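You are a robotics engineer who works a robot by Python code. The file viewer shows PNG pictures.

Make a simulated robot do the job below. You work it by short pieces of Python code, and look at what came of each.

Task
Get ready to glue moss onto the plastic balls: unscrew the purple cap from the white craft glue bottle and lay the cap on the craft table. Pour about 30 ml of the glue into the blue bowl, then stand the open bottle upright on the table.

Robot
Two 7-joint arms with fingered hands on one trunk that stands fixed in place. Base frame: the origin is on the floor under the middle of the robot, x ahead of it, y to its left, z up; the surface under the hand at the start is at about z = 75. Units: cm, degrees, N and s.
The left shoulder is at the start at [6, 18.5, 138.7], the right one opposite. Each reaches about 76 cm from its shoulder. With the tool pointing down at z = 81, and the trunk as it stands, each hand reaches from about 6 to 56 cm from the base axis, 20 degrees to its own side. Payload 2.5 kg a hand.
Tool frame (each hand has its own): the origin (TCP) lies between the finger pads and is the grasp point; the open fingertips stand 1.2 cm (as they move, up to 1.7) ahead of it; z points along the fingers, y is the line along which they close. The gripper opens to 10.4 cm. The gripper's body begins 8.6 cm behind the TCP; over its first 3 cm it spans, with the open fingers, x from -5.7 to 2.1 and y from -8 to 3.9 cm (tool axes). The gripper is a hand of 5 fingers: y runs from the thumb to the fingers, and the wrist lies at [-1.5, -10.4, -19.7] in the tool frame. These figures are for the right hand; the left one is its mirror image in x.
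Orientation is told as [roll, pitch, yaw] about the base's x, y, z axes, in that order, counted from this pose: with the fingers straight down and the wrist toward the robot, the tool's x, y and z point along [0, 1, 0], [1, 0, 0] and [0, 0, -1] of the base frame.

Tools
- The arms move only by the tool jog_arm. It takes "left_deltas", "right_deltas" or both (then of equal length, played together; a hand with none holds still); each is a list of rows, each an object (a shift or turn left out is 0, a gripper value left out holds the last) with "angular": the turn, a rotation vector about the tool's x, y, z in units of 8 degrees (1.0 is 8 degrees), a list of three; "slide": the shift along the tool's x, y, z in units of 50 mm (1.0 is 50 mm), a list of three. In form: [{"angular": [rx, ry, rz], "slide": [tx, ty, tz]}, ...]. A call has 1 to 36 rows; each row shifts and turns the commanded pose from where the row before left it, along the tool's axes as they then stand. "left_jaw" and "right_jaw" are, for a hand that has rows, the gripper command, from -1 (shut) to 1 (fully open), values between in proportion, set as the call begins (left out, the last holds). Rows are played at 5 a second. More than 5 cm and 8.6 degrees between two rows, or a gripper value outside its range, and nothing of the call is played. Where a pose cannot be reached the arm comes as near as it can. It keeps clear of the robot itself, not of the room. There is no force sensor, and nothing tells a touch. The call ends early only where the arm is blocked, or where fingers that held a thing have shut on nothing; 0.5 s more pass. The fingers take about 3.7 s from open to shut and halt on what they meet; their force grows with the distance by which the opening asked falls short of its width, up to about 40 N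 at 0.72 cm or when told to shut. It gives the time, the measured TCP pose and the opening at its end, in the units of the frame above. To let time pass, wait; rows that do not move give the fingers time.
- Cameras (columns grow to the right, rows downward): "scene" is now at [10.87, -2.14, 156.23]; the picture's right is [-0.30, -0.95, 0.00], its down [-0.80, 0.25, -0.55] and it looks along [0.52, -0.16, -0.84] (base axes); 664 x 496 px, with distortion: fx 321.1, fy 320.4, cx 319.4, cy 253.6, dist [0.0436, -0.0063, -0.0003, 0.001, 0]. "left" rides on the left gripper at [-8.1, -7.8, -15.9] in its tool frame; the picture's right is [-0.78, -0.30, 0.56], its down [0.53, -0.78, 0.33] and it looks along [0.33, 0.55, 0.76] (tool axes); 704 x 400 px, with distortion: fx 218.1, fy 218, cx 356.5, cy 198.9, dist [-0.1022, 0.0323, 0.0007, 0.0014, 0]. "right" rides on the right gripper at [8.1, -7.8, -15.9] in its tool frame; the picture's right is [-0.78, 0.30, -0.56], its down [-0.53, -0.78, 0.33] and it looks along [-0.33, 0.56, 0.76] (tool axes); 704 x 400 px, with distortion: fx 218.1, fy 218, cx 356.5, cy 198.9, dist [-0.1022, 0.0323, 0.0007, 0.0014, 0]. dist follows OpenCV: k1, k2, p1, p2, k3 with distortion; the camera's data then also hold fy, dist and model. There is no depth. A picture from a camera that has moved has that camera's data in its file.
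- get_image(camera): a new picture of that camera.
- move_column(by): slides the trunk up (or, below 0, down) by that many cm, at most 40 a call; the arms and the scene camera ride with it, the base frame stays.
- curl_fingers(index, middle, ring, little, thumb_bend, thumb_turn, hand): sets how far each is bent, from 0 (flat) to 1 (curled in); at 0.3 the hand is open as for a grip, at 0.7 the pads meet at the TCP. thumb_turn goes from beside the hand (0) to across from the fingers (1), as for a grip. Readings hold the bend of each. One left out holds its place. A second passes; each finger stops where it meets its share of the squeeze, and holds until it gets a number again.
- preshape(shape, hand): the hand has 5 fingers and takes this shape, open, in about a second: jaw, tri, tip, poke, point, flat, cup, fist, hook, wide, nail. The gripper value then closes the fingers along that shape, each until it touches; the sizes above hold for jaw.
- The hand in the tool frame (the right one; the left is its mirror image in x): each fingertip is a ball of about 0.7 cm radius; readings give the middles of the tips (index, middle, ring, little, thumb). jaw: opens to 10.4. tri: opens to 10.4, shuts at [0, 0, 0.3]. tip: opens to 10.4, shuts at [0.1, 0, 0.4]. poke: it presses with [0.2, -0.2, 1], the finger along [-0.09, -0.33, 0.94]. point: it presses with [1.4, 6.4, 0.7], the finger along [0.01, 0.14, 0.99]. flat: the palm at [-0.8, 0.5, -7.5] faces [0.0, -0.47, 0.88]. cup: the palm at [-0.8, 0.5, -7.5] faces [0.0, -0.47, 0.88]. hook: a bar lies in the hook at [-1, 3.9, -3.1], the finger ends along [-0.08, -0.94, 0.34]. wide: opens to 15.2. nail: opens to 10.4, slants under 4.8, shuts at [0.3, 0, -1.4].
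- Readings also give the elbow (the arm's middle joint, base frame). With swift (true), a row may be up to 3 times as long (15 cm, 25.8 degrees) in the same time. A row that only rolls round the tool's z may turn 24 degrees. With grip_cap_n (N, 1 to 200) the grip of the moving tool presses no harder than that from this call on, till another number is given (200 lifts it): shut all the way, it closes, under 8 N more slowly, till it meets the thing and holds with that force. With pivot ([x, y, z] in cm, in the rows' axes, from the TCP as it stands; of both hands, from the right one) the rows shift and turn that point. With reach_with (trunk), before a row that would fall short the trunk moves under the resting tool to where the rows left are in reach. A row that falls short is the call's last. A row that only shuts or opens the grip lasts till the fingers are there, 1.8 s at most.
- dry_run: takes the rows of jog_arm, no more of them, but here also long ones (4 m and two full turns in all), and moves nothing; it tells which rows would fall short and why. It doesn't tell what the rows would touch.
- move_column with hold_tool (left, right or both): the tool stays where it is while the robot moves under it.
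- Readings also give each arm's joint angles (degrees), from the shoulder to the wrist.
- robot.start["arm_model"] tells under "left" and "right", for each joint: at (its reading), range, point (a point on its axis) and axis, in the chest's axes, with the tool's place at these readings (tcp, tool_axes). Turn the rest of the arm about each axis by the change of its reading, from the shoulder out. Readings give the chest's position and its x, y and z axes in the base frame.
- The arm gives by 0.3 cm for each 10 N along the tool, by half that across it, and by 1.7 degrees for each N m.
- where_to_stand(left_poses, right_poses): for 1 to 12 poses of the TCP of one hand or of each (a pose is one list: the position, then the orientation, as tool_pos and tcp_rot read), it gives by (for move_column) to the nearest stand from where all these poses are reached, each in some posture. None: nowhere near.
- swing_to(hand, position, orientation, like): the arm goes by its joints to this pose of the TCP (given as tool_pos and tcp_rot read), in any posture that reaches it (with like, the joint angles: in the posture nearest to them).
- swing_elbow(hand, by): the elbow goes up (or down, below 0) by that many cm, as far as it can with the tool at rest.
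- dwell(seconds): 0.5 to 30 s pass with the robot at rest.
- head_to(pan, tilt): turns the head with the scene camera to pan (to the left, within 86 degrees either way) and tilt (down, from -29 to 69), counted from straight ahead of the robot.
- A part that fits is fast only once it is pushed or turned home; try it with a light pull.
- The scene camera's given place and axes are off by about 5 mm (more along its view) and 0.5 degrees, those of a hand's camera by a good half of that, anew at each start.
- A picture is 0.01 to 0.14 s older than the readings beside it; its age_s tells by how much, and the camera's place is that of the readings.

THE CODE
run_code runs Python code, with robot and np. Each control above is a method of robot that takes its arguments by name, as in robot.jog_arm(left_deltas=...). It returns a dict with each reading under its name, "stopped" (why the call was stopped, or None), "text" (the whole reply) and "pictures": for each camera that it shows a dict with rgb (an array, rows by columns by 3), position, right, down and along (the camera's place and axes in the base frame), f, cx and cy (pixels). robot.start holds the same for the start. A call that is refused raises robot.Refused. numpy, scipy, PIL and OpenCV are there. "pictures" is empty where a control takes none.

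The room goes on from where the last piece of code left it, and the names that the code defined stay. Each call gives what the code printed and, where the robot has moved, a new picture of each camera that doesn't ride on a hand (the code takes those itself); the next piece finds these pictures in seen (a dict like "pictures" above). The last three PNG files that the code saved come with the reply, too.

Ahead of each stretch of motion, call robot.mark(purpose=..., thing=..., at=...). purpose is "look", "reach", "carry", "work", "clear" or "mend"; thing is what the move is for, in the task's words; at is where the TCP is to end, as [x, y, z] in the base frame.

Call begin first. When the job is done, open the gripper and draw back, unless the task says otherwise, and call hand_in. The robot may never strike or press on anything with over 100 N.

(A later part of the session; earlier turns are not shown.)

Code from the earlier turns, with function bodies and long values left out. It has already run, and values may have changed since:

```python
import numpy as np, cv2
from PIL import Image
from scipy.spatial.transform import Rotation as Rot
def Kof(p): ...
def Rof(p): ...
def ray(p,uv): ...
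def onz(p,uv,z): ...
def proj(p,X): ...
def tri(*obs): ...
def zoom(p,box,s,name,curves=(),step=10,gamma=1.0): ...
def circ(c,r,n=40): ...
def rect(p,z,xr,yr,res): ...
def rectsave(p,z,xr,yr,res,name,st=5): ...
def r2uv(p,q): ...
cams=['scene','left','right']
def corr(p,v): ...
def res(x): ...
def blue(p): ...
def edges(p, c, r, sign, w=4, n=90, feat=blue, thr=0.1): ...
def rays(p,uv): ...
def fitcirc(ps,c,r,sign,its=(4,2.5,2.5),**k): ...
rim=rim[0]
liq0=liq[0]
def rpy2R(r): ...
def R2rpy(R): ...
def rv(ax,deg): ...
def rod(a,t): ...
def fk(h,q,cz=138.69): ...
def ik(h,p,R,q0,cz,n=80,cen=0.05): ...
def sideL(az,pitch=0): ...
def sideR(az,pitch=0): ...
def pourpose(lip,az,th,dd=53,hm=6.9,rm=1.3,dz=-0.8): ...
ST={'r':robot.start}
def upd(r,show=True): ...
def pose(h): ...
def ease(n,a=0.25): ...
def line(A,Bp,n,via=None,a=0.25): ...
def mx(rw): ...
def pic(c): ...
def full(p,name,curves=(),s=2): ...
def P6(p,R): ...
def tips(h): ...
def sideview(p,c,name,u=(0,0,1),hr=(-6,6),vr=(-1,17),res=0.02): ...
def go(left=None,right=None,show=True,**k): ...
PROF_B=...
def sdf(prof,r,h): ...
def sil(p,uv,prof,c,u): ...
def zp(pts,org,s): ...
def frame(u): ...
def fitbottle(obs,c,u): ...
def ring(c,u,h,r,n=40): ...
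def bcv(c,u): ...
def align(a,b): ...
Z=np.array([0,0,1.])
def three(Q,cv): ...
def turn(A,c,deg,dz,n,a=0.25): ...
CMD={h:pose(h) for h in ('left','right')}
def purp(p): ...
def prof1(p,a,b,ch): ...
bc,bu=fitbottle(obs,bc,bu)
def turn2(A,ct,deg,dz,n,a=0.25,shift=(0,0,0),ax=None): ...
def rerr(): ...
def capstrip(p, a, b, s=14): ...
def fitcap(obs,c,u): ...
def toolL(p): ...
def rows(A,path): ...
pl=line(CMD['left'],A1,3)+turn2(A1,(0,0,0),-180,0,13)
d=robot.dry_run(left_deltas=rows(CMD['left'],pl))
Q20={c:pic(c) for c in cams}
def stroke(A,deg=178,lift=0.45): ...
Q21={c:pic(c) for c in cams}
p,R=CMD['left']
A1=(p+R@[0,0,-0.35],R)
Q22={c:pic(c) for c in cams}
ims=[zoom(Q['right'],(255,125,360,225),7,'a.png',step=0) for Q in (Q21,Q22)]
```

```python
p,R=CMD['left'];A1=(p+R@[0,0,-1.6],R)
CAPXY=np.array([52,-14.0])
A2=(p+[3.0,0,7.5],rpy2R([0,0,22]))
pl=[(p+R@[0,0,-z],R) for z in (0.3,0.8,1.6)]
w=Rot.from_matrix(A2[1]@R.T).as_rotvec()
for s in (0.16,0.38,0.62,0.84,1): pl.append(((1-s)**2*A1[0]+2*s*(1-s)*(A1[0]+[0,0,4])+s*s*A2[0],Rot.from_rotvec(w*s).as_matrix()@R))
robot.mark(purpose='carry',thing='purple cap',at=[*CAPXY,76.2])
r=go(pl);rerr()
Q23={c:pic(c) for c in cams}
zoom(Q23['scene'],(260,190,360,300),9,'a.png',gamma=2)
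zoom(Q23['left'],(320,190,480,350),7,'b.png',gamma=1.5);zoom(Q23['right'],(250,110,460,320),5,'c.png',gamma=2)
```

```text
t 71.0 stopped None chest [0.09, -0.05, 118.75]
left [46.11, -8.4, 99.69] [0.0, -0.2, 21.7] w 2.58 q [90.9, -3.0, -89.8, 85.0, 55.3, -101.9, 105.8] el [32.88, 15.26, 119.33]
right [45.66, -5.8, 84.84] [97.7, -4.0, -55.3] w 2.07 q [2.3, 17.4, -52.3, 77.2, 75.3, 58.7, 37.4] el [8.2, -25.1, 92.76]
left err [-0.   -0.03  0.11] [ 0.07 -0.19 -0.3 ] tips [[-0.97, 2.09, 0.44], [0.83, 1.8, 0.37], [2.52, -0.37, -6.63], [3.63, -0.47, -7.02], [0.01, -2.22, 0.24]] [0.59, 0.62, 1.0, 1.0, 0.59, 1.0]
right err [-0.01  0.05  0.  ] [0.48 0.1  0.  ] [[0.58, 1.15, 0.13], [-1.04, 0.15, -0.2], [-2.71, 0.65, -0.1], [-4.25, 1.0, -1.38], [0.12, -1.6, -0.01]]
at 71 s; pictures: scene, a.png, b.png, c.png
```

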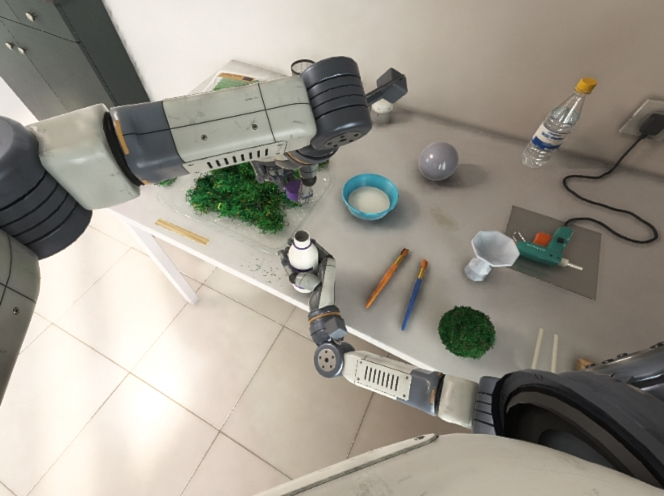

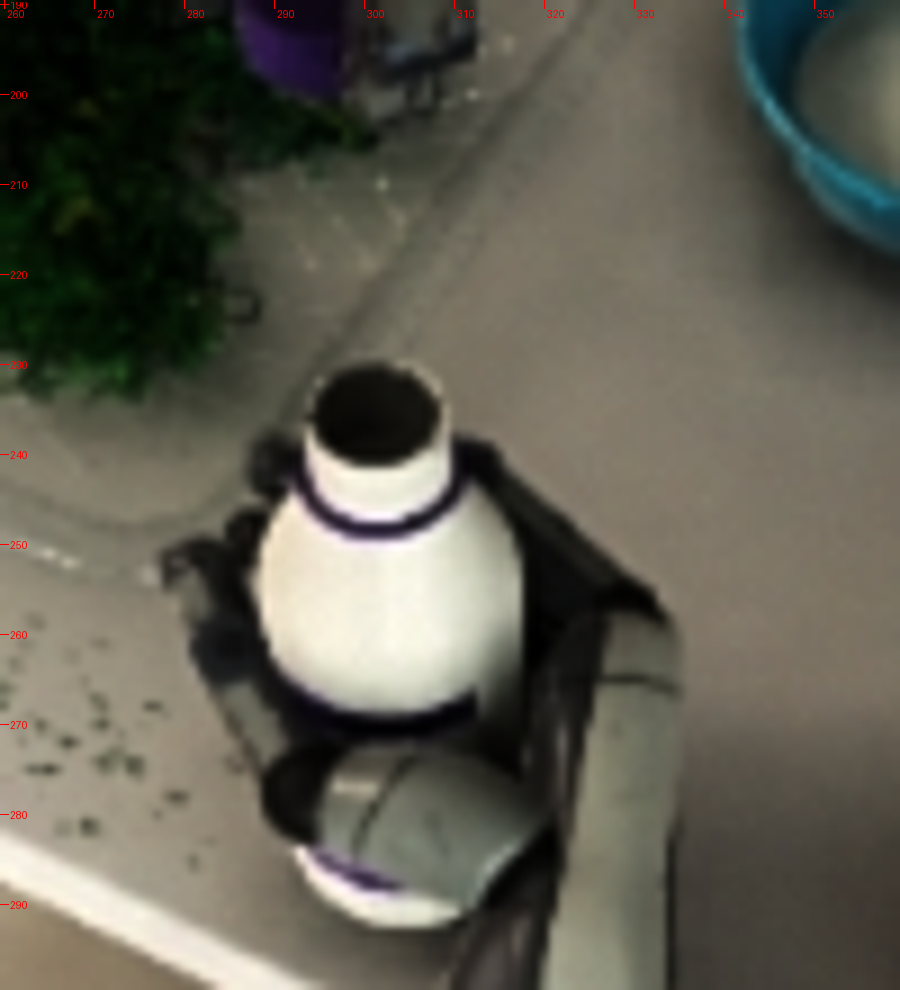

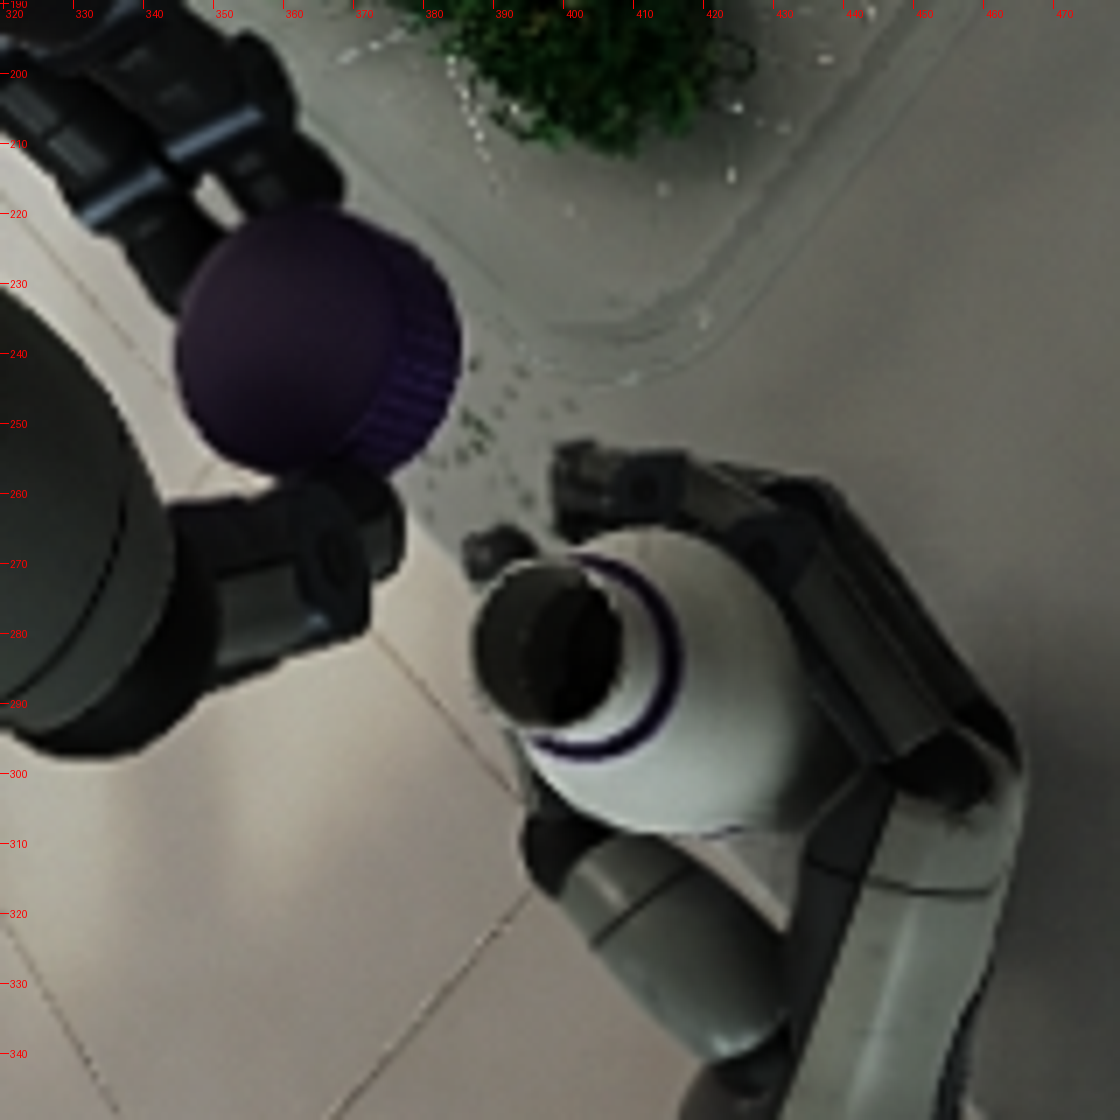

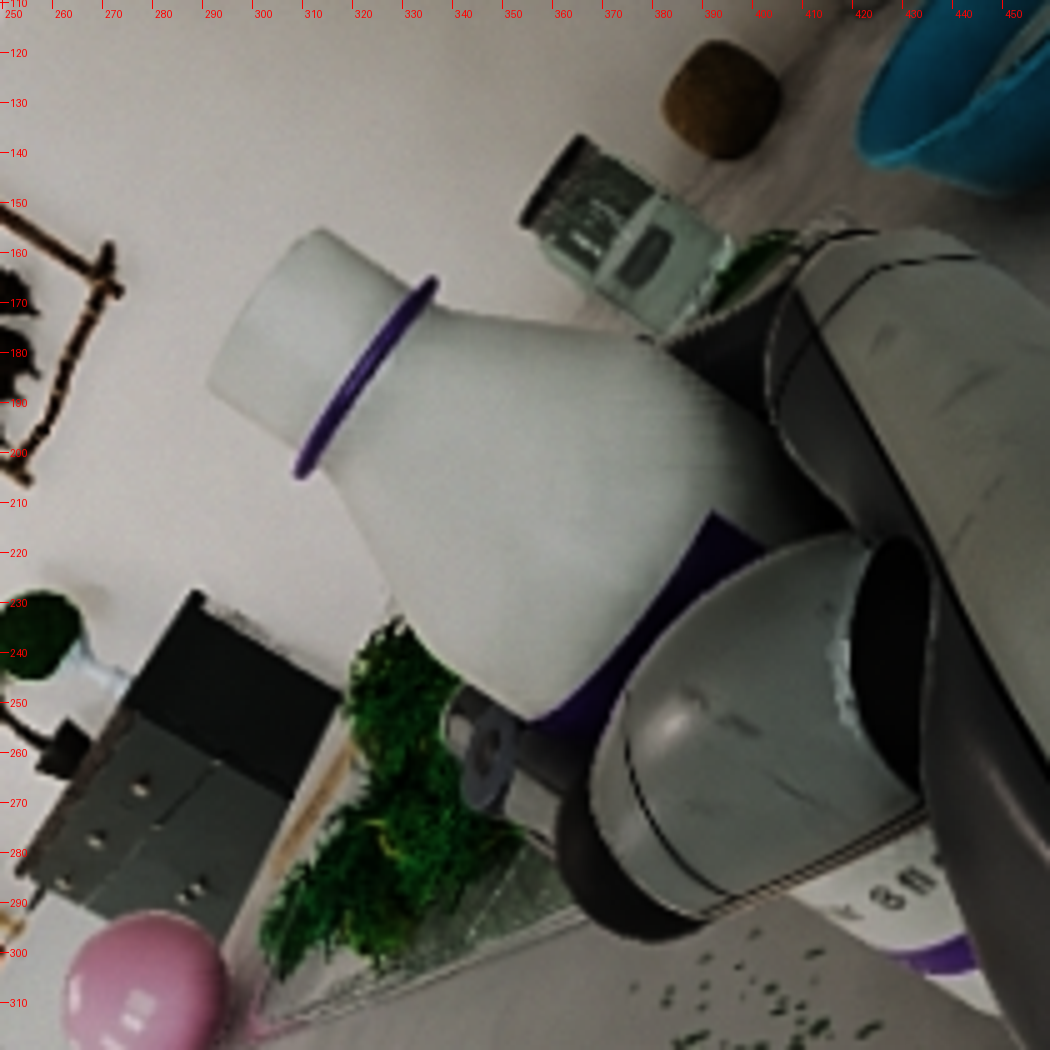

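```python
PROF_N=np.array([(0,13.1),(1.33,13.1),(1.33,14.9),(0,14.9)])
PROF_R=np.array([(0,13.0),(1.66,13.0),(1.66,13.16),(0,13.16)])
obs=[(Q23['right'],zp([(205,382),(230,325),(275,265),(322,227),(365,258),(400,283),(245,413),(285,440)],(250,110),5),PROF_N),
(Q23['right'],zp([(297,479),(437,276)],(250,110),5),PROF_R),
(Q23['right'],zp([(340,495),(380,565),(430,660),(490,316),(600,330),(700,372),(780,440),(800,895),(890,955),(975,1005)],(250,110),5),PROF_B),
(Q23['left'],zp([(469,640),(495,575),(545,556),(490,705)],(320,190),7),PROF_N),
(Q23['left'],zp([(684,660),(585,761),(650,735),(655,585)],(320,190),7),PROF_R),
(Q23['left'],zp([(650,527),(720,545),(560,795),(620,828),(700,838),(790,831)],(320,190),7),PROF_B),
(Q23['scene'],zp([(305,415),(375,355),(450,415)],(260,190),9),PROF_N),
(Q23['scene'],zp([(256,595),(523,590),(292,855),(335,912),(400,929),(455,918)],(260,190),9),PROF_B)]
bc,bu=fitbottle(obs,bc,bu)
p,R=pose('right');BC_T=R.T@(bc-p);BU_T=R.T@bu
print(bc,bu.round(3).tolist(),np.degrees(np.arccos(bu[2])),'in tool',BC_T+8*BU_T,BU_T.round(3).tolist(),'mouth',bc+14.9*bu)
for o in obs: print(sil(*o,bc,bu))
def ocv(c,u): return [ring(c,u,14.9,1.33),ring(c,u,13.1,1.66),ring(c,u,9.8,2.72),ring(c,u,.2,2.68)]
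zoom(Q23['left'],(380,260,420,300),20,'a.png',gamma=.45)
zoom(Q23['right'],(250,110,460,320),5,'c.png',ocv(bc,bu),gamma=2)
sideview(Q23['right'],bc,'b.png',u=bu)
```

```text
fit rms 0.097
[41.78 -7.83 76.71] [0.08, -0.032, 0.996] 4.935678467811539 in tool [ 0.37  0.03 -3.95] [0.974, 0.141, 0.18] mouth [42.97 -8.31 91.56]
[-0.02 -0.02 -0.03  0.11  0.1   0.1  -0.01 -0.01]
[0.01 0.15]
[-0.13 -0.11  0.05 -0.01  0.07  0.14  0.03 -0.08 -0.05 -0.06]
[0.05 0.08 0.02 0.06]
[-0.04  0.03 -0.04 -0.03]
[-0.01 -0.02  0.07  0.04  0.04 -0.21]
[ 0.25  0.09 -0.12]
[ 0.21 -0.12  0.18  0.18  0.06 -0.01]
at 71 s; pictures: a.png, c.png, b.png
```

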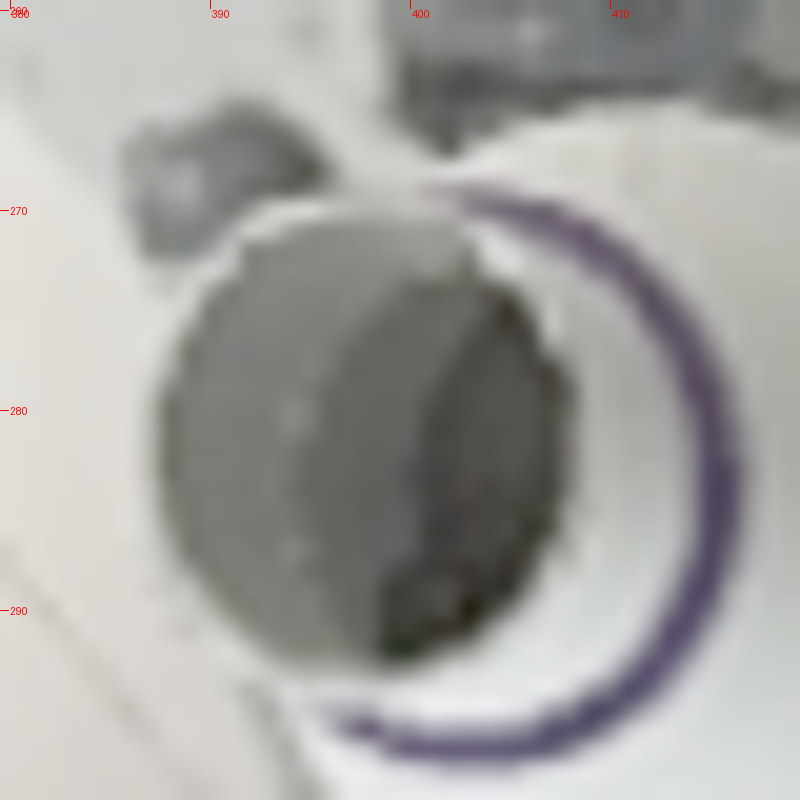

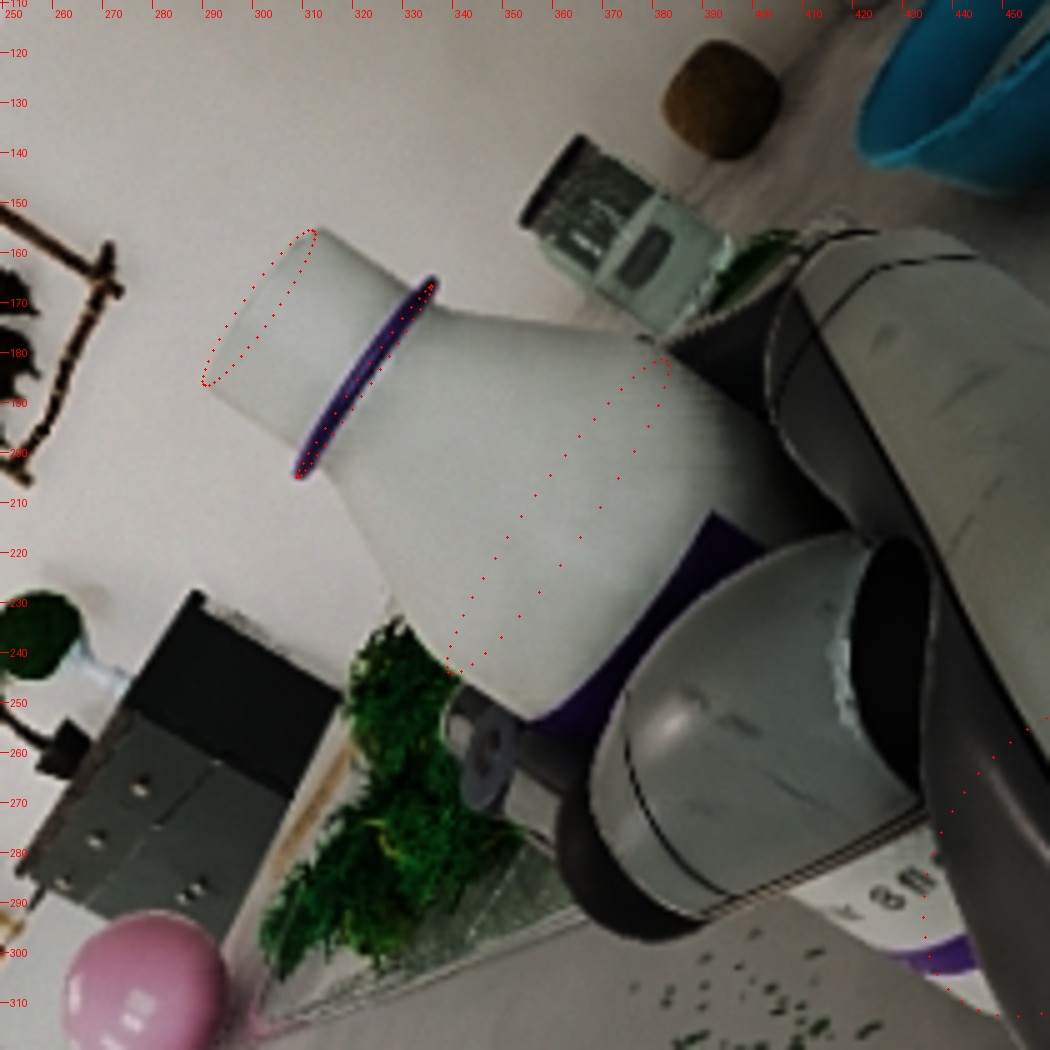

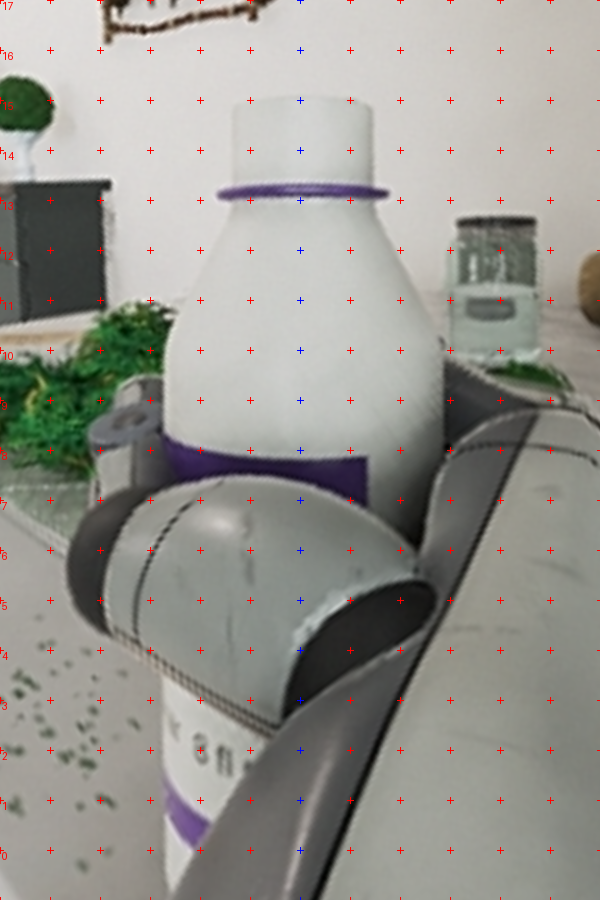

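```python
def hitcyl(p,uv,c,u,r):
    o,d=ray(p,uv);o2=o-c;a=d-(d@u)*u;b=o2-(o2@u)*u
    t=np.roots([a@a,2*a@b,b@b-r*r]).real.max();X=o+t*d;return (X-c)@u,X
for uv in [(400.4,281),(401.5,277),(400.3,286),(403.5,274)]:
    h,X=hitcyl(Q23['left'],uv,bc,bu,2.63);print('level',round(h,2),'on axis',round((X[2]-bc[2])/bu[2],2))
print('neck bottom',hitcyl(Q23['left'],(394.6,283),bc,bu,1.28)[0],'lip',hitcyl(Q23['left'],(387.2,282),bc,bu,1.28)[0])
HI=np.array([0.15,0.5,9.7,10.3,11,12,12.9,13.2,14.9]);RI=np.array([2.45,2.65,2.65,2.54,2.26,1.78,1.35,1.29,1.29])
g=np.arange(-2.7,2.7,.06)+.03;hh=np.arange(.15,14.9,.06)+.03
GX,GH=np.meshgrid(g,hh);GW=2*np.sqrt(np.clip(np.interp(GH,HI,RI)**2-GX**2,0,None))*.06*.06
def vcap(th,head=0):
    t=np.radians(th);return GW[(GH-14.9)*np.cos(t)-(GX-1.29)*np.sin(t)<head].sum()
print({h:round(GW[GH<h].sum()) for h in (6,7,8,9,10,11,15)})
print({th:round(vcap(th)) for th in range(40,100,3)})
```

```text
level 7.79 on axis 7.8
level 8.0 on axis 7.96
level 7.49 on axis 7.56
level 8.02 on axis 7.93
neck bottom 12.77728175165274 lip 14.935537518272845
{6: 128, 7: 150, 8: 173, 9: 194, 10: 216, 11: 236, 15: 266}
{40: 260, 43: 259, 46: 258, 49: 257, 52: 255, 55: 252, 58: 248, 61: 242, 64: 236, 67: 228, 70: 216, 73: 201, 76: 180, 79: 153, 82: 124, 85: 95, 88: 67, 91: 41, 94: 20, 97: 7}
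at 71 s; pictures: none, as the robot has not moved
```

```python
p,R=pose('right');RU=align(bu,Z)@R;f=RU@[0,.6,.8];PSI0=np.degrees(np.arctan2(f[1],f[0]));print(PSI0)
def upR(psi): return rv(Z,psi-PSI0)@RU
def pour(lip,psi,th,dd=90):
    R=upR(psi);d=np.array([np.cos(np.radians(psi+dd)),np.sin(np.radians(psi+dd)),0])
    lt=BC_T+14.9*BU_T+R.T@d*1.33;R2=rv(np.cross(Z,d),th)@R
    return np.array(lip)-R2@lt,R2
SPH=[(BC_T+h*BU_T,2.75) for h in (1.5,3,5,7,9)]+[(BC_T+h*BU_T,r_) for h,r_ in ((11,2.2),(13,1.7),(14,1.4))]
SPH+=[(np.array(t),0.9) for t in ST['r']['right_fingertips']]
SPH+=[(np.array(c,float),r_) for c,r_ in [((0,-3.2,-2),1.1),((0,-4.2,-5.5),1.4),((-.3,-3,-8),2.0),((0.6,4,-3.5),1.2),((-4.3,4,-4),1.2),((0.6,3.5,-8),1.7),((-4.3,3,-8),1.5),((-4,-1,-10.5),1.8),((-3,-4,-12),2.5),((-1.5,-6.4,-14.5),3.8),((-1.5,-10.4,-19.7),5.0),((8.1,-7.8,-16.5),2.8)]]
OBS={'bowl':np.vstack([circ([59,-29,79.5],6.7,90),circ([59,-29,77.2],5,30),circ([59,-29,77.2],2,12)]),'vase':np.vstack([circ([33.8,-43.6,85.3],4.4),circ([33.8,-43.6,85.3],2)])}
def clear(T,q0):
    p,R=T;q,e,er,el=ik('right',p,R,q0,118.7,n=30)
    C=[(p+R@c,r_) for c,r_ in SPH];w=p+R@[-1.5,-10.4,-19.7];C+=[(w+(el-w)*s,5) for s in (.2,.4,.6,.8,1)]
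    o={'table':min(c[2]-r_-75 for c,r_ in C)}
    for k,V in OBS.items(): o[k]=min(np.linalg.norm(V-c,axis=1).min()-r_ for c,r_ in C)
    for k,b,rb in (('moss',[22,-32.4,79.6],4.8),('ball',[63.2,-49,80.3],5.4)): o[k]=min(np.linalg.norm(b-c)-r_-rb for c,r_ in C)
    return q,round(e,1),{k:round(float(v),1) for k,v in o.items()},w
for psi,dd in ((-25,90),(-35,90),(-30,105)):
    q=ST['r']['right_joint angles']
    for th,zl in ((0,96),(30,93),(55,88),(70,85.5),(80,84.7),(95,84)):
        q,e,o,w=clear(pour([58.5,-30,zl],psi,th,dd),q);print(psi,dd,th,q.round(),e,o,w.round())
```

```text
-1.6827829522456343
-25 90 0 [ 27.  20. -35.  45.  79.  52.  51.] 0.0 {'table': 3.0, 'bowl': 2.3, 'vase': 9.1, 'moss': 4.6, 'ball': 8.1} [ 41. -25.  83.]
-25 90 30 [ 22.  29. -34.  50.  73.  46.  31.] 0.0 {'table': 2.9, 'bowl': 0.7, 'vase': 3.9, 'moss': 2.2, 'ball': 5.4} [ 39. -30.  83.]
-25 90 55 [ 20.  32. -35.  48.  68.  42.  15.] 0.0 {'table': 2.5, 'bowl': 1.4, 'vase': 1.2, 'moss': 1.2, 'ball': 4.4} [ 37. -33.  83.]
-25 90 70 [ 18.  34. -32.  52.  66.  36.   1.] 0.0 {'table': 3.3, 'bowl': 0.2, 'vase': 0.4, 'moss': 1.4, 'ball': 3.9} [ 37. -34.  83.]
-25 90 80 [ 15.  35. -26.  58.  67.  30. -13.] 0.0 {'table': 4.8, 'bowl': 0.9, 'vase': 0.2, 'moss': 1.9, 'ball': 3.9} [ 37. -34.  85.]
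-25 90 95 [ 11.  32. -14.  67.  71.  18. -40.] 0.0 {'table': 6.1, 'bowl': 2.3, 'vase': 1.1, 'moss': 2.8, 'ball': 4.7} [ 37. -34.  88.]
-35 90 0 [ 28.  14. -31.  41.  81.  59.  43.] 0.0 {'table': 3.0, 'bowl': 2.2, 'vase': 11.8, 'moss': 6.4, 'ball': 8.3} [ 42. -22.  83.]
-35 90 30 [ 19.  23. -27.  53.  79.  50.  17.] 0.0 {'table': 2.9, 'bowl': 0.7, 'vase': 7.1, 'moss': 2.5, 'ball': 6.5} [ 39. -27.  83.]
-35 90 55 [ 15.  26. -25.  55.  76.  43.  -3.] 0.0 {'table': 2.5, 'bowl': 1.4, 'vase': 4.6, 'moss': 0.6, 'ball': 5.6} [ 37. -30.  83.]
-35 90 70 [ 13.  27. -20.  59.  76.  37. -20.] 0.0 {'table': 3.3, 'bowl': 0.2, 'vase': 4.0, 'moss': 0.3, 'ball': 5.3} [ 36. -30.  83.]
-35 90 80 [ 10.  26. -14.  65.  78.  31. -36.] 0.0 {'table': 4.8, 'bowl': 0.9, 'vase': 3.9, 'moss': 0.8, 'ball': 5.3} [ 36. -31.  85.]
-35 90 95 [  7.  20.  -2.  73.  86.  20. -68.] 0.0 {'table': 6.1, 'bowl': 2.3, 'vase': 4.6, 'moss': 2.0, 'ball': 5.7} [ 36. -30.  88.]
-30 105 0 [ 28.  17. -33.  42.  80.  55.  48.] 0.0 {'table': 3.0, 'bowl': 2.2, 'vase': 10.4, 'moss': 5.6, 'ball': 8.0} [ 42. -23.  83.]
-30 105 30 [ 32.  21. -39.  27.  66.  59.  43.] 0.0 {'table': 0.6, 'bowl': 0.7, 'vase': 5.2, 'moss': 3.8, 'ball': 5.0} [ 40. -30.  81.]
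-30 105 55 [ 38.  19. -47.   6.  54.  66.  40.] 1.4 {'table': -1.3, 'bowl': 0.9, 'vase': 1.5, 'moss': 2.0, 'ball': 2.8} [ 39. -35.  79.]
-30 105 70 [ 38.  22. -49.   6.  49.  66.  30.] 1.5 {'table': -1.0, 'bowl': 0.3, 'vase': -0.2, 'moss': 1.9, 'ball': 2.3} [ 39. -37.  79.]
-30 105 80 [ 39.  22. -50.   4.  46.  66.  25.] 0.5 {'table': 0.2, 'bowl': 0.9, 'vase': -1.3, 'moss': 2.9, 'ball': 2.6} [ 38. -37.  80.]
-30 105 95 [ -2.  22.  -1. 111. 145.  30. 170.] 18.5 {'table': 2.9, 'bowl': 2.3, 'vase': -1.6, 'moss': -1.0, 'ball': 3.8} [ 38. -38.  83.]
at 71 s; pictures: none, as the robot has not moved
```

```python
for psi,dd in ((-25,70),(-30,65),(-22,58)):
    q=ST['r']['right_joint angles']
    for th,zl in ((0,98),(30,95),(55,90),(70,87),(80,85.6),(92,85)):
        q,e,o,w=clear(pour([58.2,-29.6,zl],psi,th,dd),q);print(psi,dd,th,q.round(),e,o,w.round())
```

```text
-25 70 0 [ 22.  22. -32.  57.  83.  50.  42.] 0.0 {'table': 5.0, 'bowl': 4.0, 'vase': 9.4, 'moss': 4.3, 'ball': 9.6} [ 41. -24.  85.]
-25 70 30 [  9.  28. -18.  75.  97.  33.  -2.] 0.0 {'table': 6.3, 'bowl': 2.3, 'vase': 6.8, 'moss': 2.9, 'ball': 8.2} [ 37. -28.  88.]
-25 70 55 [  5.  29. -14.  81. 121.  30. -48.] 0.0 {'table': 5.7, 'bowl': 3.2, 'vase': 6.2, 'moss': 3.1, 'ball': 7.8} [ 36. -29.  90.]
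-25 70 70 [  7.  32. -17.  83. 135.  36. -70.] 0.0 {'table': 5.9, 'bowl': 1.7, 'vase': 6.9, 'moss': 4.0, 'ball': 7.8} [ 36. -29.  91.]
-25 70 80 [  8.  33. -18.  85. 142.  41. -85.] 0.0 {'table': 5.7, 'bowl': 1.3, 'vase': 7.7, 'moss': 5.0, 'ball': 8.0} [ 36. -28.  92.]
-25 70 92 [  10.   31.  -17.   88.  149.   48. -105.] 0.0 {'table': 6.5, 'bowl': 2.2, 'vase': 8.6, 'moss': 6.0, 'ball': 8.2} [ 38. -27.  94.]
-30 65 0 [ 23.  19. -30.  56.  84.  53.  38.] 0.0 {'table': 5.0, 'bowl': 4.0, 'vase': 10.8, 'moss': 5.0, 'ball': 9.8} [ 41. -22.  85.]
-30 65 30 [  8.  22. -14.  79. 103.  36. -14.] 0.0 {'table': 6.3, 'bowl': 2.3, 'vase': 9.1, 'moss': 3.6, 'ball': 9.3} [ 37. -25.  89.]
-30 65 55 [  5.  23. -10.  86. 129.  38. -60.] 0.0 {'table': 5.7, 'bowl': 2.9, 'vase': 8.4, 'moss': 4.1, 'ball': 9.3} [ 36. -26.  91.]
-30 65 70 [  6.  22.  -9.  87. 138.  44. -83.] 0.0 {'table': 5.9, 'bowl': 1.6, 'vase': 8.2, 'moss': 4.7, 'ball': 9.4} [ 36. -26.  92.]
-30 65 80 [   7.   19.   -7.   88.  142.   48. -100.] 0.0 {'table': 5.7, 'bowl': 1.2, 'vase': 7.7, 'moss': 5.3, 'ball': 9.6} [ 37. -25.  93.]
-30 65 92 [  11.   15.   -4.   89.  144.   55. -118.] 0.0 {'table': 6.4, 'bowl': 2.1, 'vase': 7.8, 'moss': 6.7, 'ball': 10.0} [ 39. -24.  95.]
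-22 58 0 [ 22.  24. -33.  58.  82.  49.  45.] 0.0 {'table': 5.0, 'bowl': 4.0, 'vase': 8.8, 'moss': 4.0, 'ball': 9.8} [ 40. -25.  85.]
-22 58 30 [  7.  29. -16.  81. 112.  30. -14.] 0.0 {'table': 6.3, 'bowl': 2.3, 'vase': 7.4, 'moss': 3.5, 'ball': 8.9} [ 36. -28.  90.]
-22 58 55 [  7.  37. -23.  88. 145.  41. -55.] 0.0 {'table': 5.7, 'bowl': 2.6, 'vase': 7.9, 'moss': 5.3, 'ball': 8.7} [ 36. -28.  92.]
-22 58 70 [  9.  35. -20.  90. 155.  48. -79.] 0.0 {'table': 5.8, 'bowl': 1.6, 'vase': 8.2, 'moss': 6.2, 'ball': 8.8} [ 36. -27.  94.]
-22 58 80 [   9.   26.  -11.   90.  157.   52. -102.] 0.0 {'table': 5.7, 'bowl': 1.2, 'vase': 7.7, 'moss': 5.9, 'ball': 9.0} [ 38. -27.  95.]
-22 58 92 [  12.   15.   -2.   90.  154.   59. -125.] 0.0 {'table': 6.4, 'bowl': 2.1, 'vase': 7.9, 'moss': 6.8, 'ball': 9.7} [ 39. -25.  97.]
at 71 s; pictures: none, as the robot has not moved
```

```python
PSI,DD=-25,72
TW=pour([57.2,-30.6,98],PSI,8,DD)
pr=line(CMD['right'],TW,16,via=(CMD['right'][0]+TW[0])/2+[0,0,2.5],a=.35);pr+=[TW]*9
TC=(np.r_[CAPXY,76.28],rpy2R([0,0,-35]));A=CMD['left']
w=Rot.from_matrix(TC[1]@A[1].T).as_rotvec()
sxy=np.r_[np.zeros(3),ease(16,.35),np.ones(6)];sz=np.r_[np.zeros(8),ease(17,.45)];sr=np.r_[ease(18,.3),np.ones(7)]
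pl=[(A[0]+(TC[0]-A[0])*[a,a,b],Rot.from_rotvec(w*c).as_matrix()@A[1]) for a,b,c in zip(sxy,sz,sr)]
LS=[(np.array(c,float),r_) for c,r_ in [((0,0,0),3),((0,0,-5),5),((2,0,-9),5),((1.5,-6.4,-14.5),4),((1.5,-10.4,-19.7),5),((-8.1,-7.8,-16.5),3)]]
print([round(min(np.linalg.norm(a[0]+a[1]@c-b[0]-b[1]@c2)-r1-r2 for c,r1 in LS for c2,r2 in SPH),1) for a,b in zip(pl,pr)])
q=ST['r']['right_joint angles']
for T in pr[:16:3]:
    q,e,o,_=clear(T,q);print(o)
d=robot.dry_run(left_deltas=rows(CMD['left'],pl),right_deltas=rows(CMD['right'],pr));print(d['text'],mx(rows(CMD['left'],pl)),mx(rows(CMD['right'],pr)))
```

```text
[np.float64(4.9), np.float64(4.6), np.float64(4.1), np.float64(3.7), np.float64(3.8), np.float64(4.5), np.float64(5.6), np.float64(7.1), np.float64(8.6), np.float64(9.8), np.float64(9.8), np.float64(9.4), np.float64(9.0), np.float64(8.8), np.float64(8.6), np.float64(7.9), np.float64(6.4), np.float64(5.1), np.float64(4.4), np.float64(4.2), np.float64(4.2), np.float64(4.4), np.float64(4.6), np.float64(4.4), np.float64(4.3)]
{'table': 0.1, 'bowl': 14.2, 'vase': 22.5, 'moss': 8.0, 'ball': 34.8}
{'table': 1.5, 'bowl': 10.9, 'vase': 21.0, 'moss': 6.9, 'ball': 31.2}
{'table': 3.9, 'bowl': 5.7, 'vase': 17.1, 'moss': 4.6, 'ball': 23.9}
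{'table': 5.5, 'bowl': 2.2, 'vase': 12.5, 'moss': 3.0, 'ball': 16.3}
{'table': 6.1, 'bowl': 2.7, 'vase': 8.8, 'moss': 2.9, 'ball': 10.6}
{'table': 6.2, 'bowl': 2.8, 'vase': 7.7, 'moss': 3.0, 'ball': 8.8}
every row is in reach
left fingertips at the last pose, as now bent (base frame): [[53.2, -16.0, 76.0], [54.0, -14.4, 76.0], [53.1, -11.7, 83.0], [53.7, -10.7, 83.4], [50.2, -12.7, 76.0]]
right fingertips at the last pose, as now bent (base frame): [[59.8, -32.4, 91.9], [59.5, -31.9, 90.1], [59.9, -32.6, 88.5], [58.9, -33.6, 87.0], [59.2, -30.0, 90.8]] (np.float64(2.5168380801165973), np.float64(4.523808)) (np.float64(2.896708678418491), np.float64(2.3716879417123997))
at 71 s; pictures: scene
```

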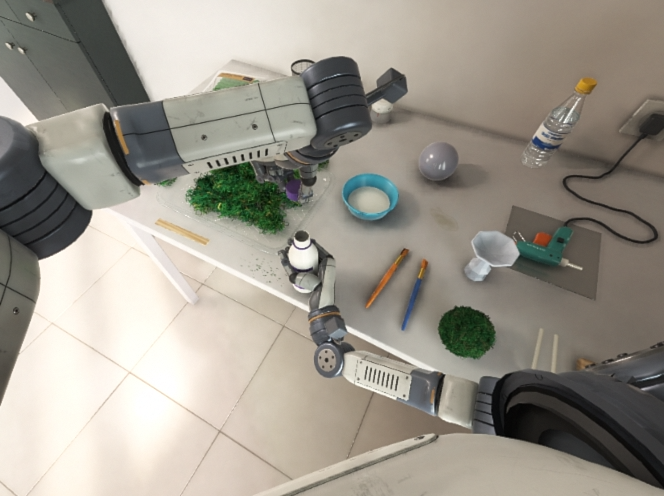

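```python
TW=pour([57.4,-30.6,98.8],PSI,8,DD)
pr=line(CMD['right'],TW,16,via=(CMD['right'][0]+TW[0])/2+[0,0,3],a=.35);pr+=[TW]*9
TC=(np.r_[CAPXY,76.3],rpy2R([0,0,-42]));w=Rot.from_matrix(TC[1]@A[1].T).as_rotvec()
pl=[(A[0]+(TC[0]-A[0])*[a,a,b],Rot.from_rotvec(w*c).as_matrix()@A[1]) for a,b,c in zip(sxy,sz,sr)]
d=robot.dry_run(left_deltas=rows(CMD['left'],pl),right_deltas=rows(CMD['right'],pr));print(d['text'][:200])
if d['text'].startswith('every'):
    robot.mark(purpose='carry',thing='purple cap',at=TC[0].tolist())
    r=go(pl,pr)
Q24={c:pic(c) for c in cams}
def bpose():
    p,R=pose('right');return p+R@BC_T,R@BU_T
zoom(Q24['scene'],(270,110,500,360),4,'a.png',ocv(*bpose()))
full(Q24['left'],'b.png',ocv(*bpose()));full(Q24['right'],'c.png',ocv(*bpose()))
```

```text
every row is in reach
left fingertips at the last pose, as now bent (base frame): [[53.0, -16.1, 76.0], [53.9, -14.6, 76.0], [53.4, -11.9, 83.0], [54.1, -10.9, 83.4], [50.4, -12.5, 76.1]]
right finger
t 76.3 stopped None chest [0.1, -0.06, 118.71]
left [51.88, -13.99, 76.36] [0.3, 0.0, -42.1] w 2.42 q [61.5, -9.5, -94.3, 38.6, 58.9, -33.0, 18.5] el [29.18, 11.89, 106.1]
right [59.7, -31.72, 91.82] [94.0, -12.2, -77.8] w 1.96 q [17.1, 29.6, -31.0, 67.5, 91.1, 46.6, 29.9] el [14.62, -30.97, 96.47]
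left err [-0.12  0.01  0.06] [ 0.22 -0.2  -0.1 ] tips [[-0.97, 2.09, 0.44], [0.77, 1.75, 0.35], [2.52, -0.37, -6.63], [3.63, -0.47, -7.02], [0.01, -2.22, 0.24]] [0.59, 0.62, 1.0, 1.0, 0.6, 1.0]
right err [-0.03 -0.3  -0.22] [ 0.56 -0.06 -0.06] tips [[0.76, 1.05, 0.13], [-1.04, 0.15, -0.2], [-2.71, 0.65, -0.1], [-4.14, 1.36, -1.31], [0.2, -1.57, 0.01]] [0.7, 0.73, 0.71, 0.69, 0.58, 1.0]
at 76 s; pictures: scene, a.png, b.png, c.png
```

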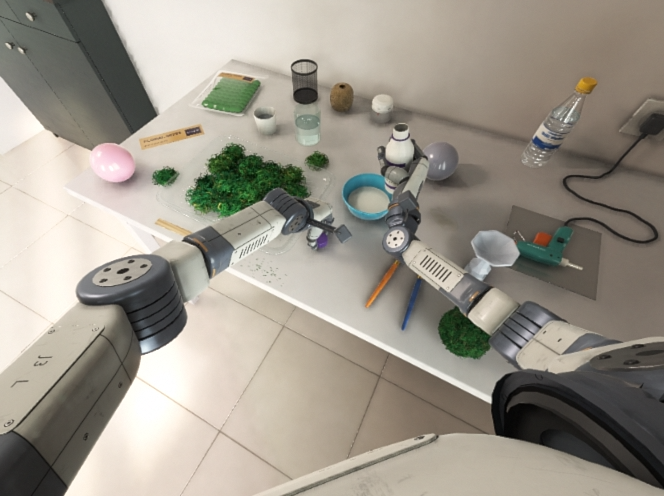

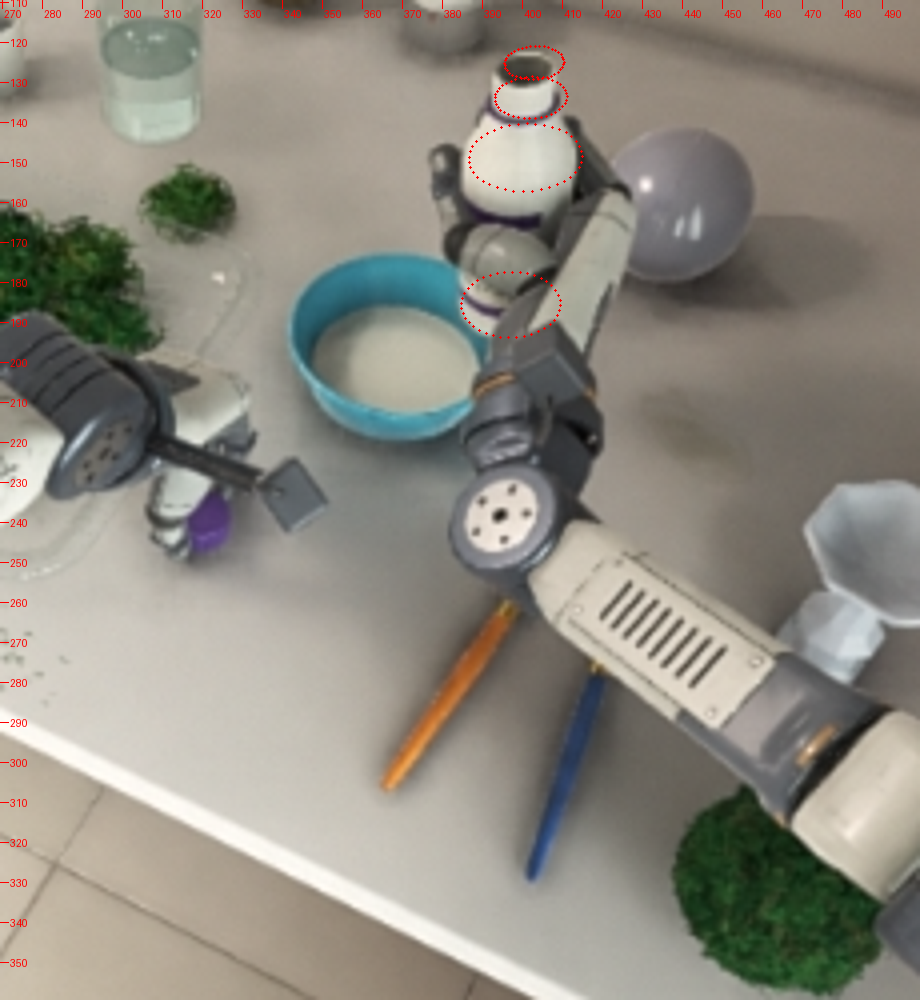

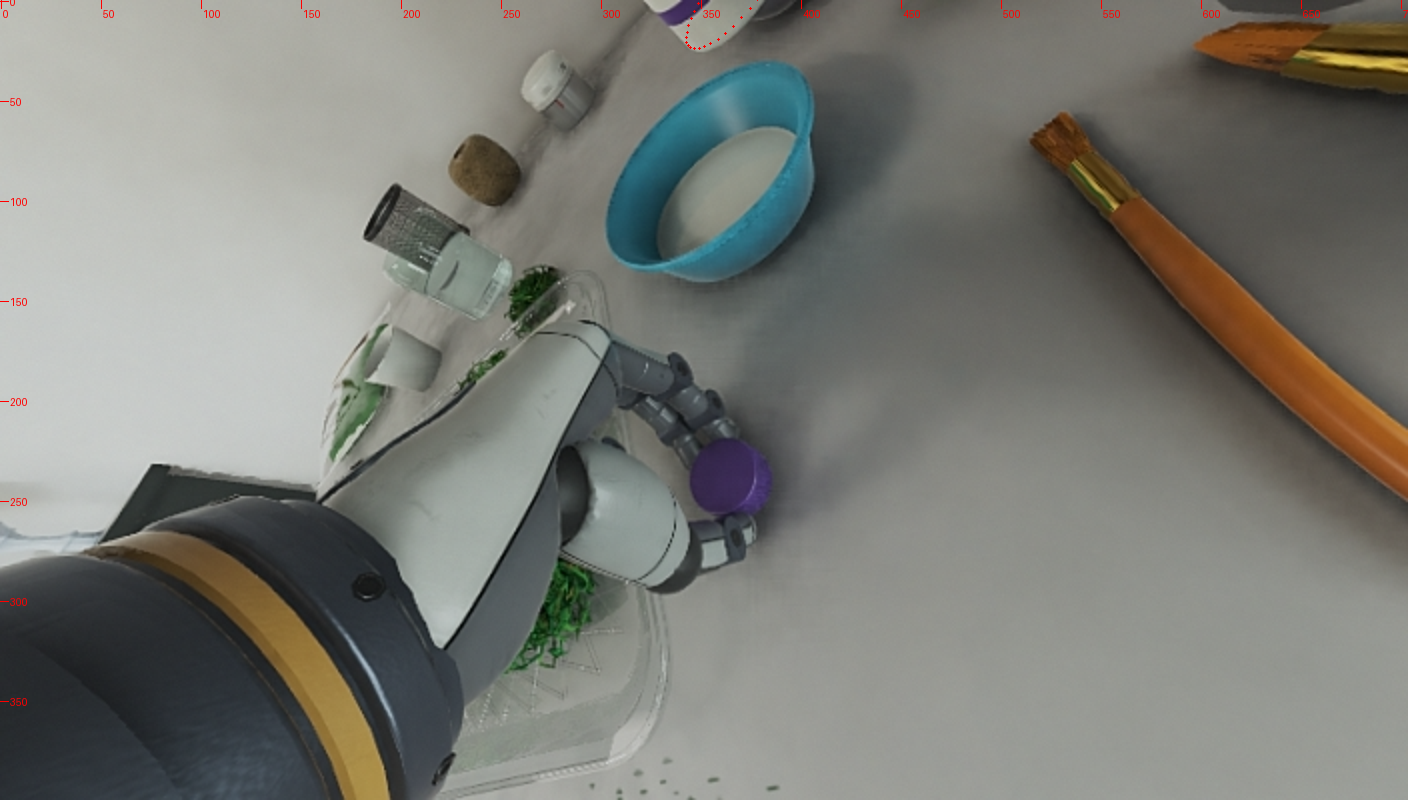

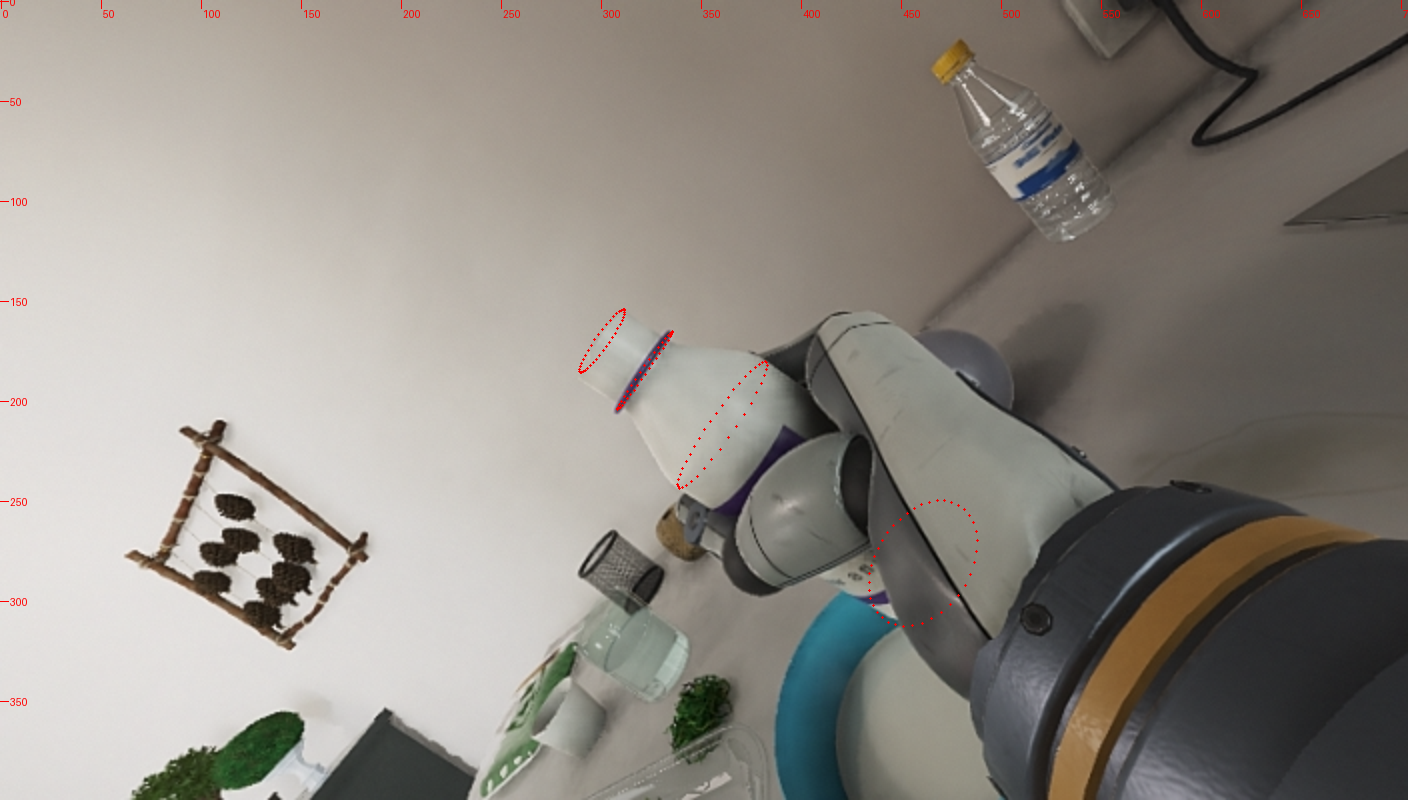

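```python
def camat(p,T0,T):
    D=T[1]@T0[1].T;q=dict(p);q['position']=T[0]+D@(p['position']-T0[0])
    for k in ('right','down','along'): q[k]=D@p[k]
    return q
PP=[pour([58,-30,zl],PSI,th,DD) for th,zl in ((30,95),(55,90),(70,87),(80,85.8),(92,85))]
for T in PP[2:]:
    c=camat(Q24['right'],pose('right'),T);uv=proj(c,circ(liq0[:3],liq0[3]));print('rcam',c['position'],uv.min(0),uv.max(0))
for pos,yaw in (((51,-4,88),-60),((52,-6,88),-75),((52,-3,87),-75),((50,-2,90),-55)):
    T=(np.array(pos,float),rpy2R([0,0,yaw]));c=camat(Q24['left'],pose('left'),T);uv=proj(c,circ(rim[:3],rim[3]))
    print(pos,yaw,c['position'],uv.min(0),uv.max(0),proj(c,[58,-30,86]),[round(float(min(np.linalg.norm(T[0]+T[1]@c_-b[0]-b[1]@c2)-r1-r2 for c_,r1 in LS for c2,r2 in SPH)),1) for b in PP],ik('left',*T,ST['r']['left_joint angles'],118.7)[0].round())
zoom(Q24['left'],(320,190,440,300),8,'a.png',[circ([51.8,-14.15,75],1.62)])
```

```text
rcam [ 44.09 -23.64  92.49] [191.29 251.27] [316.68 341.11]
rcam [ 44.79 -22.89  92.05] [171.91 230.46] [301.55 322.42]
rcam [ 45.73 -21.87  91.9 ] [154.32 206.14] [285.59 305.21]
(51, -4, 88) -60 [ 40.17  -1.35 103.7 ] [336.59  74.87] [401.72 138.21] [[350.33  71.36]] [15.9, 14.5, 13.1, 12.1, 10.7] [ 65.  19. -73.  75.  70. -55.  -9.]
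(52, -6, 88) -75 [ 42.23  -0.64 103.7 ] [314.13 102.38] [373.63 166.68] [[321.1  103.38]] [14.5, 13.1, 11.7, 10.6, 9.2] [ 66.  10. -69.  59.  82. -60. -37.]
(52, -3, 87) -75 [ 42.23   2.36 102.7 ] [310.85  88.54] [368.51 150.38] [[317.07  87.39]] [17.4, 15.9, 14.4, 13.4, 12.0] [ 64.  14. -67.  61.  83. -60. -39.]
(50, -2, 90) -55 [ 38.98  -0.31 105.7 ] [350.45  69.98] [414.94 129.88] [[367.06  65.77]] [17.2, 16.0, 14.8, 13.8, 12.5] [ 66.  25. -74.  85.  67. -56.   2.]
at 76 s; pictures: a.png
```

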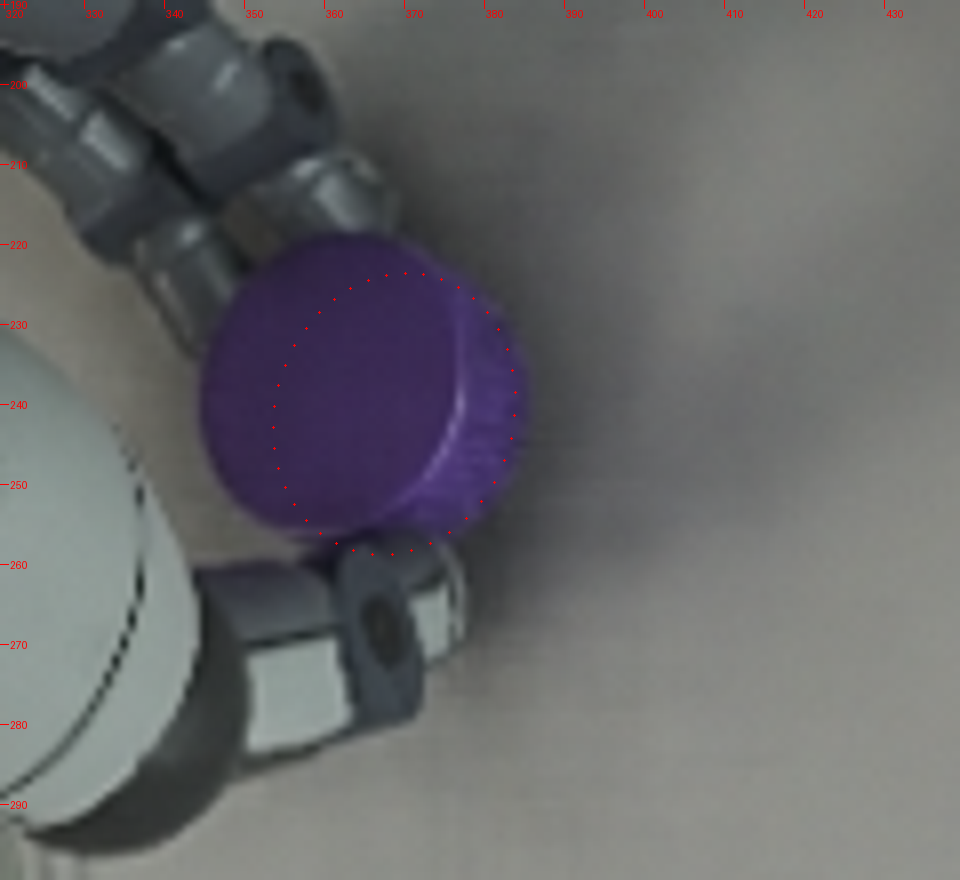

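```python
p,R=CMD['left'];A1=(p+[0,0,-.22],R)
r=go([A1],show=False)
TH=(np.array([53,-2.5,87.5]),rpy2R([0,0,-68]))
robot.mark(purpose='clear',thing='purple cap',at=TH[0].tolist())
pl=[(A1[0]+[0,0,.01*k],R) for k in (1,2,3)];pl+=line(pl[-1],TH,11,via=A1[0]+[0,0,10],a=.35)
r=go(pl,left_jaw=0.2)
Q25={c:pic(c) for c in cams}
bw=[circ(rim[:3],rim[3]),circ(liq0[:3],liq0[3])]
zoom(Q25['scene'],(290,150,420,270),8,'a.png',bw)
full(Q25['left'],'b.png',bw+ocv(*bpose()))
```

```text
t 81.0 stopped None chest [0.06, 0.09, 118.67]
left [52.98, -2.45, 87.65] [0.3, -0.4, -68.0] w 6.5 q [71.0, 18.4, -81.4, 64.9, 89.6, -50.3, -28.9] el [31.14, 25.2, 110.35]
right [59.7, -31.72, 91.83] [94.0, -12.2, -77.8] w 1.95 q [17.1, 29.7, -31.0, 67.7, 91.1, 46.5, 29.8] el [14.62, -30.97, 96.47]
left err [-0.02  0.05  0.15] [-0.26 -0.43  0.  ] tips [[-0.84, 3.78, 0.42], [0.87, 3.83, 0.43], [2.53, -0.74, -5.53], [3.63, -0.71, -6.1], [0.02, -3.81, 0.38]] [0.46, 0.46, 0.95, 0.96, 0.44, 1.0]
at 81 s; pictures: scene, a.png, b.png
```

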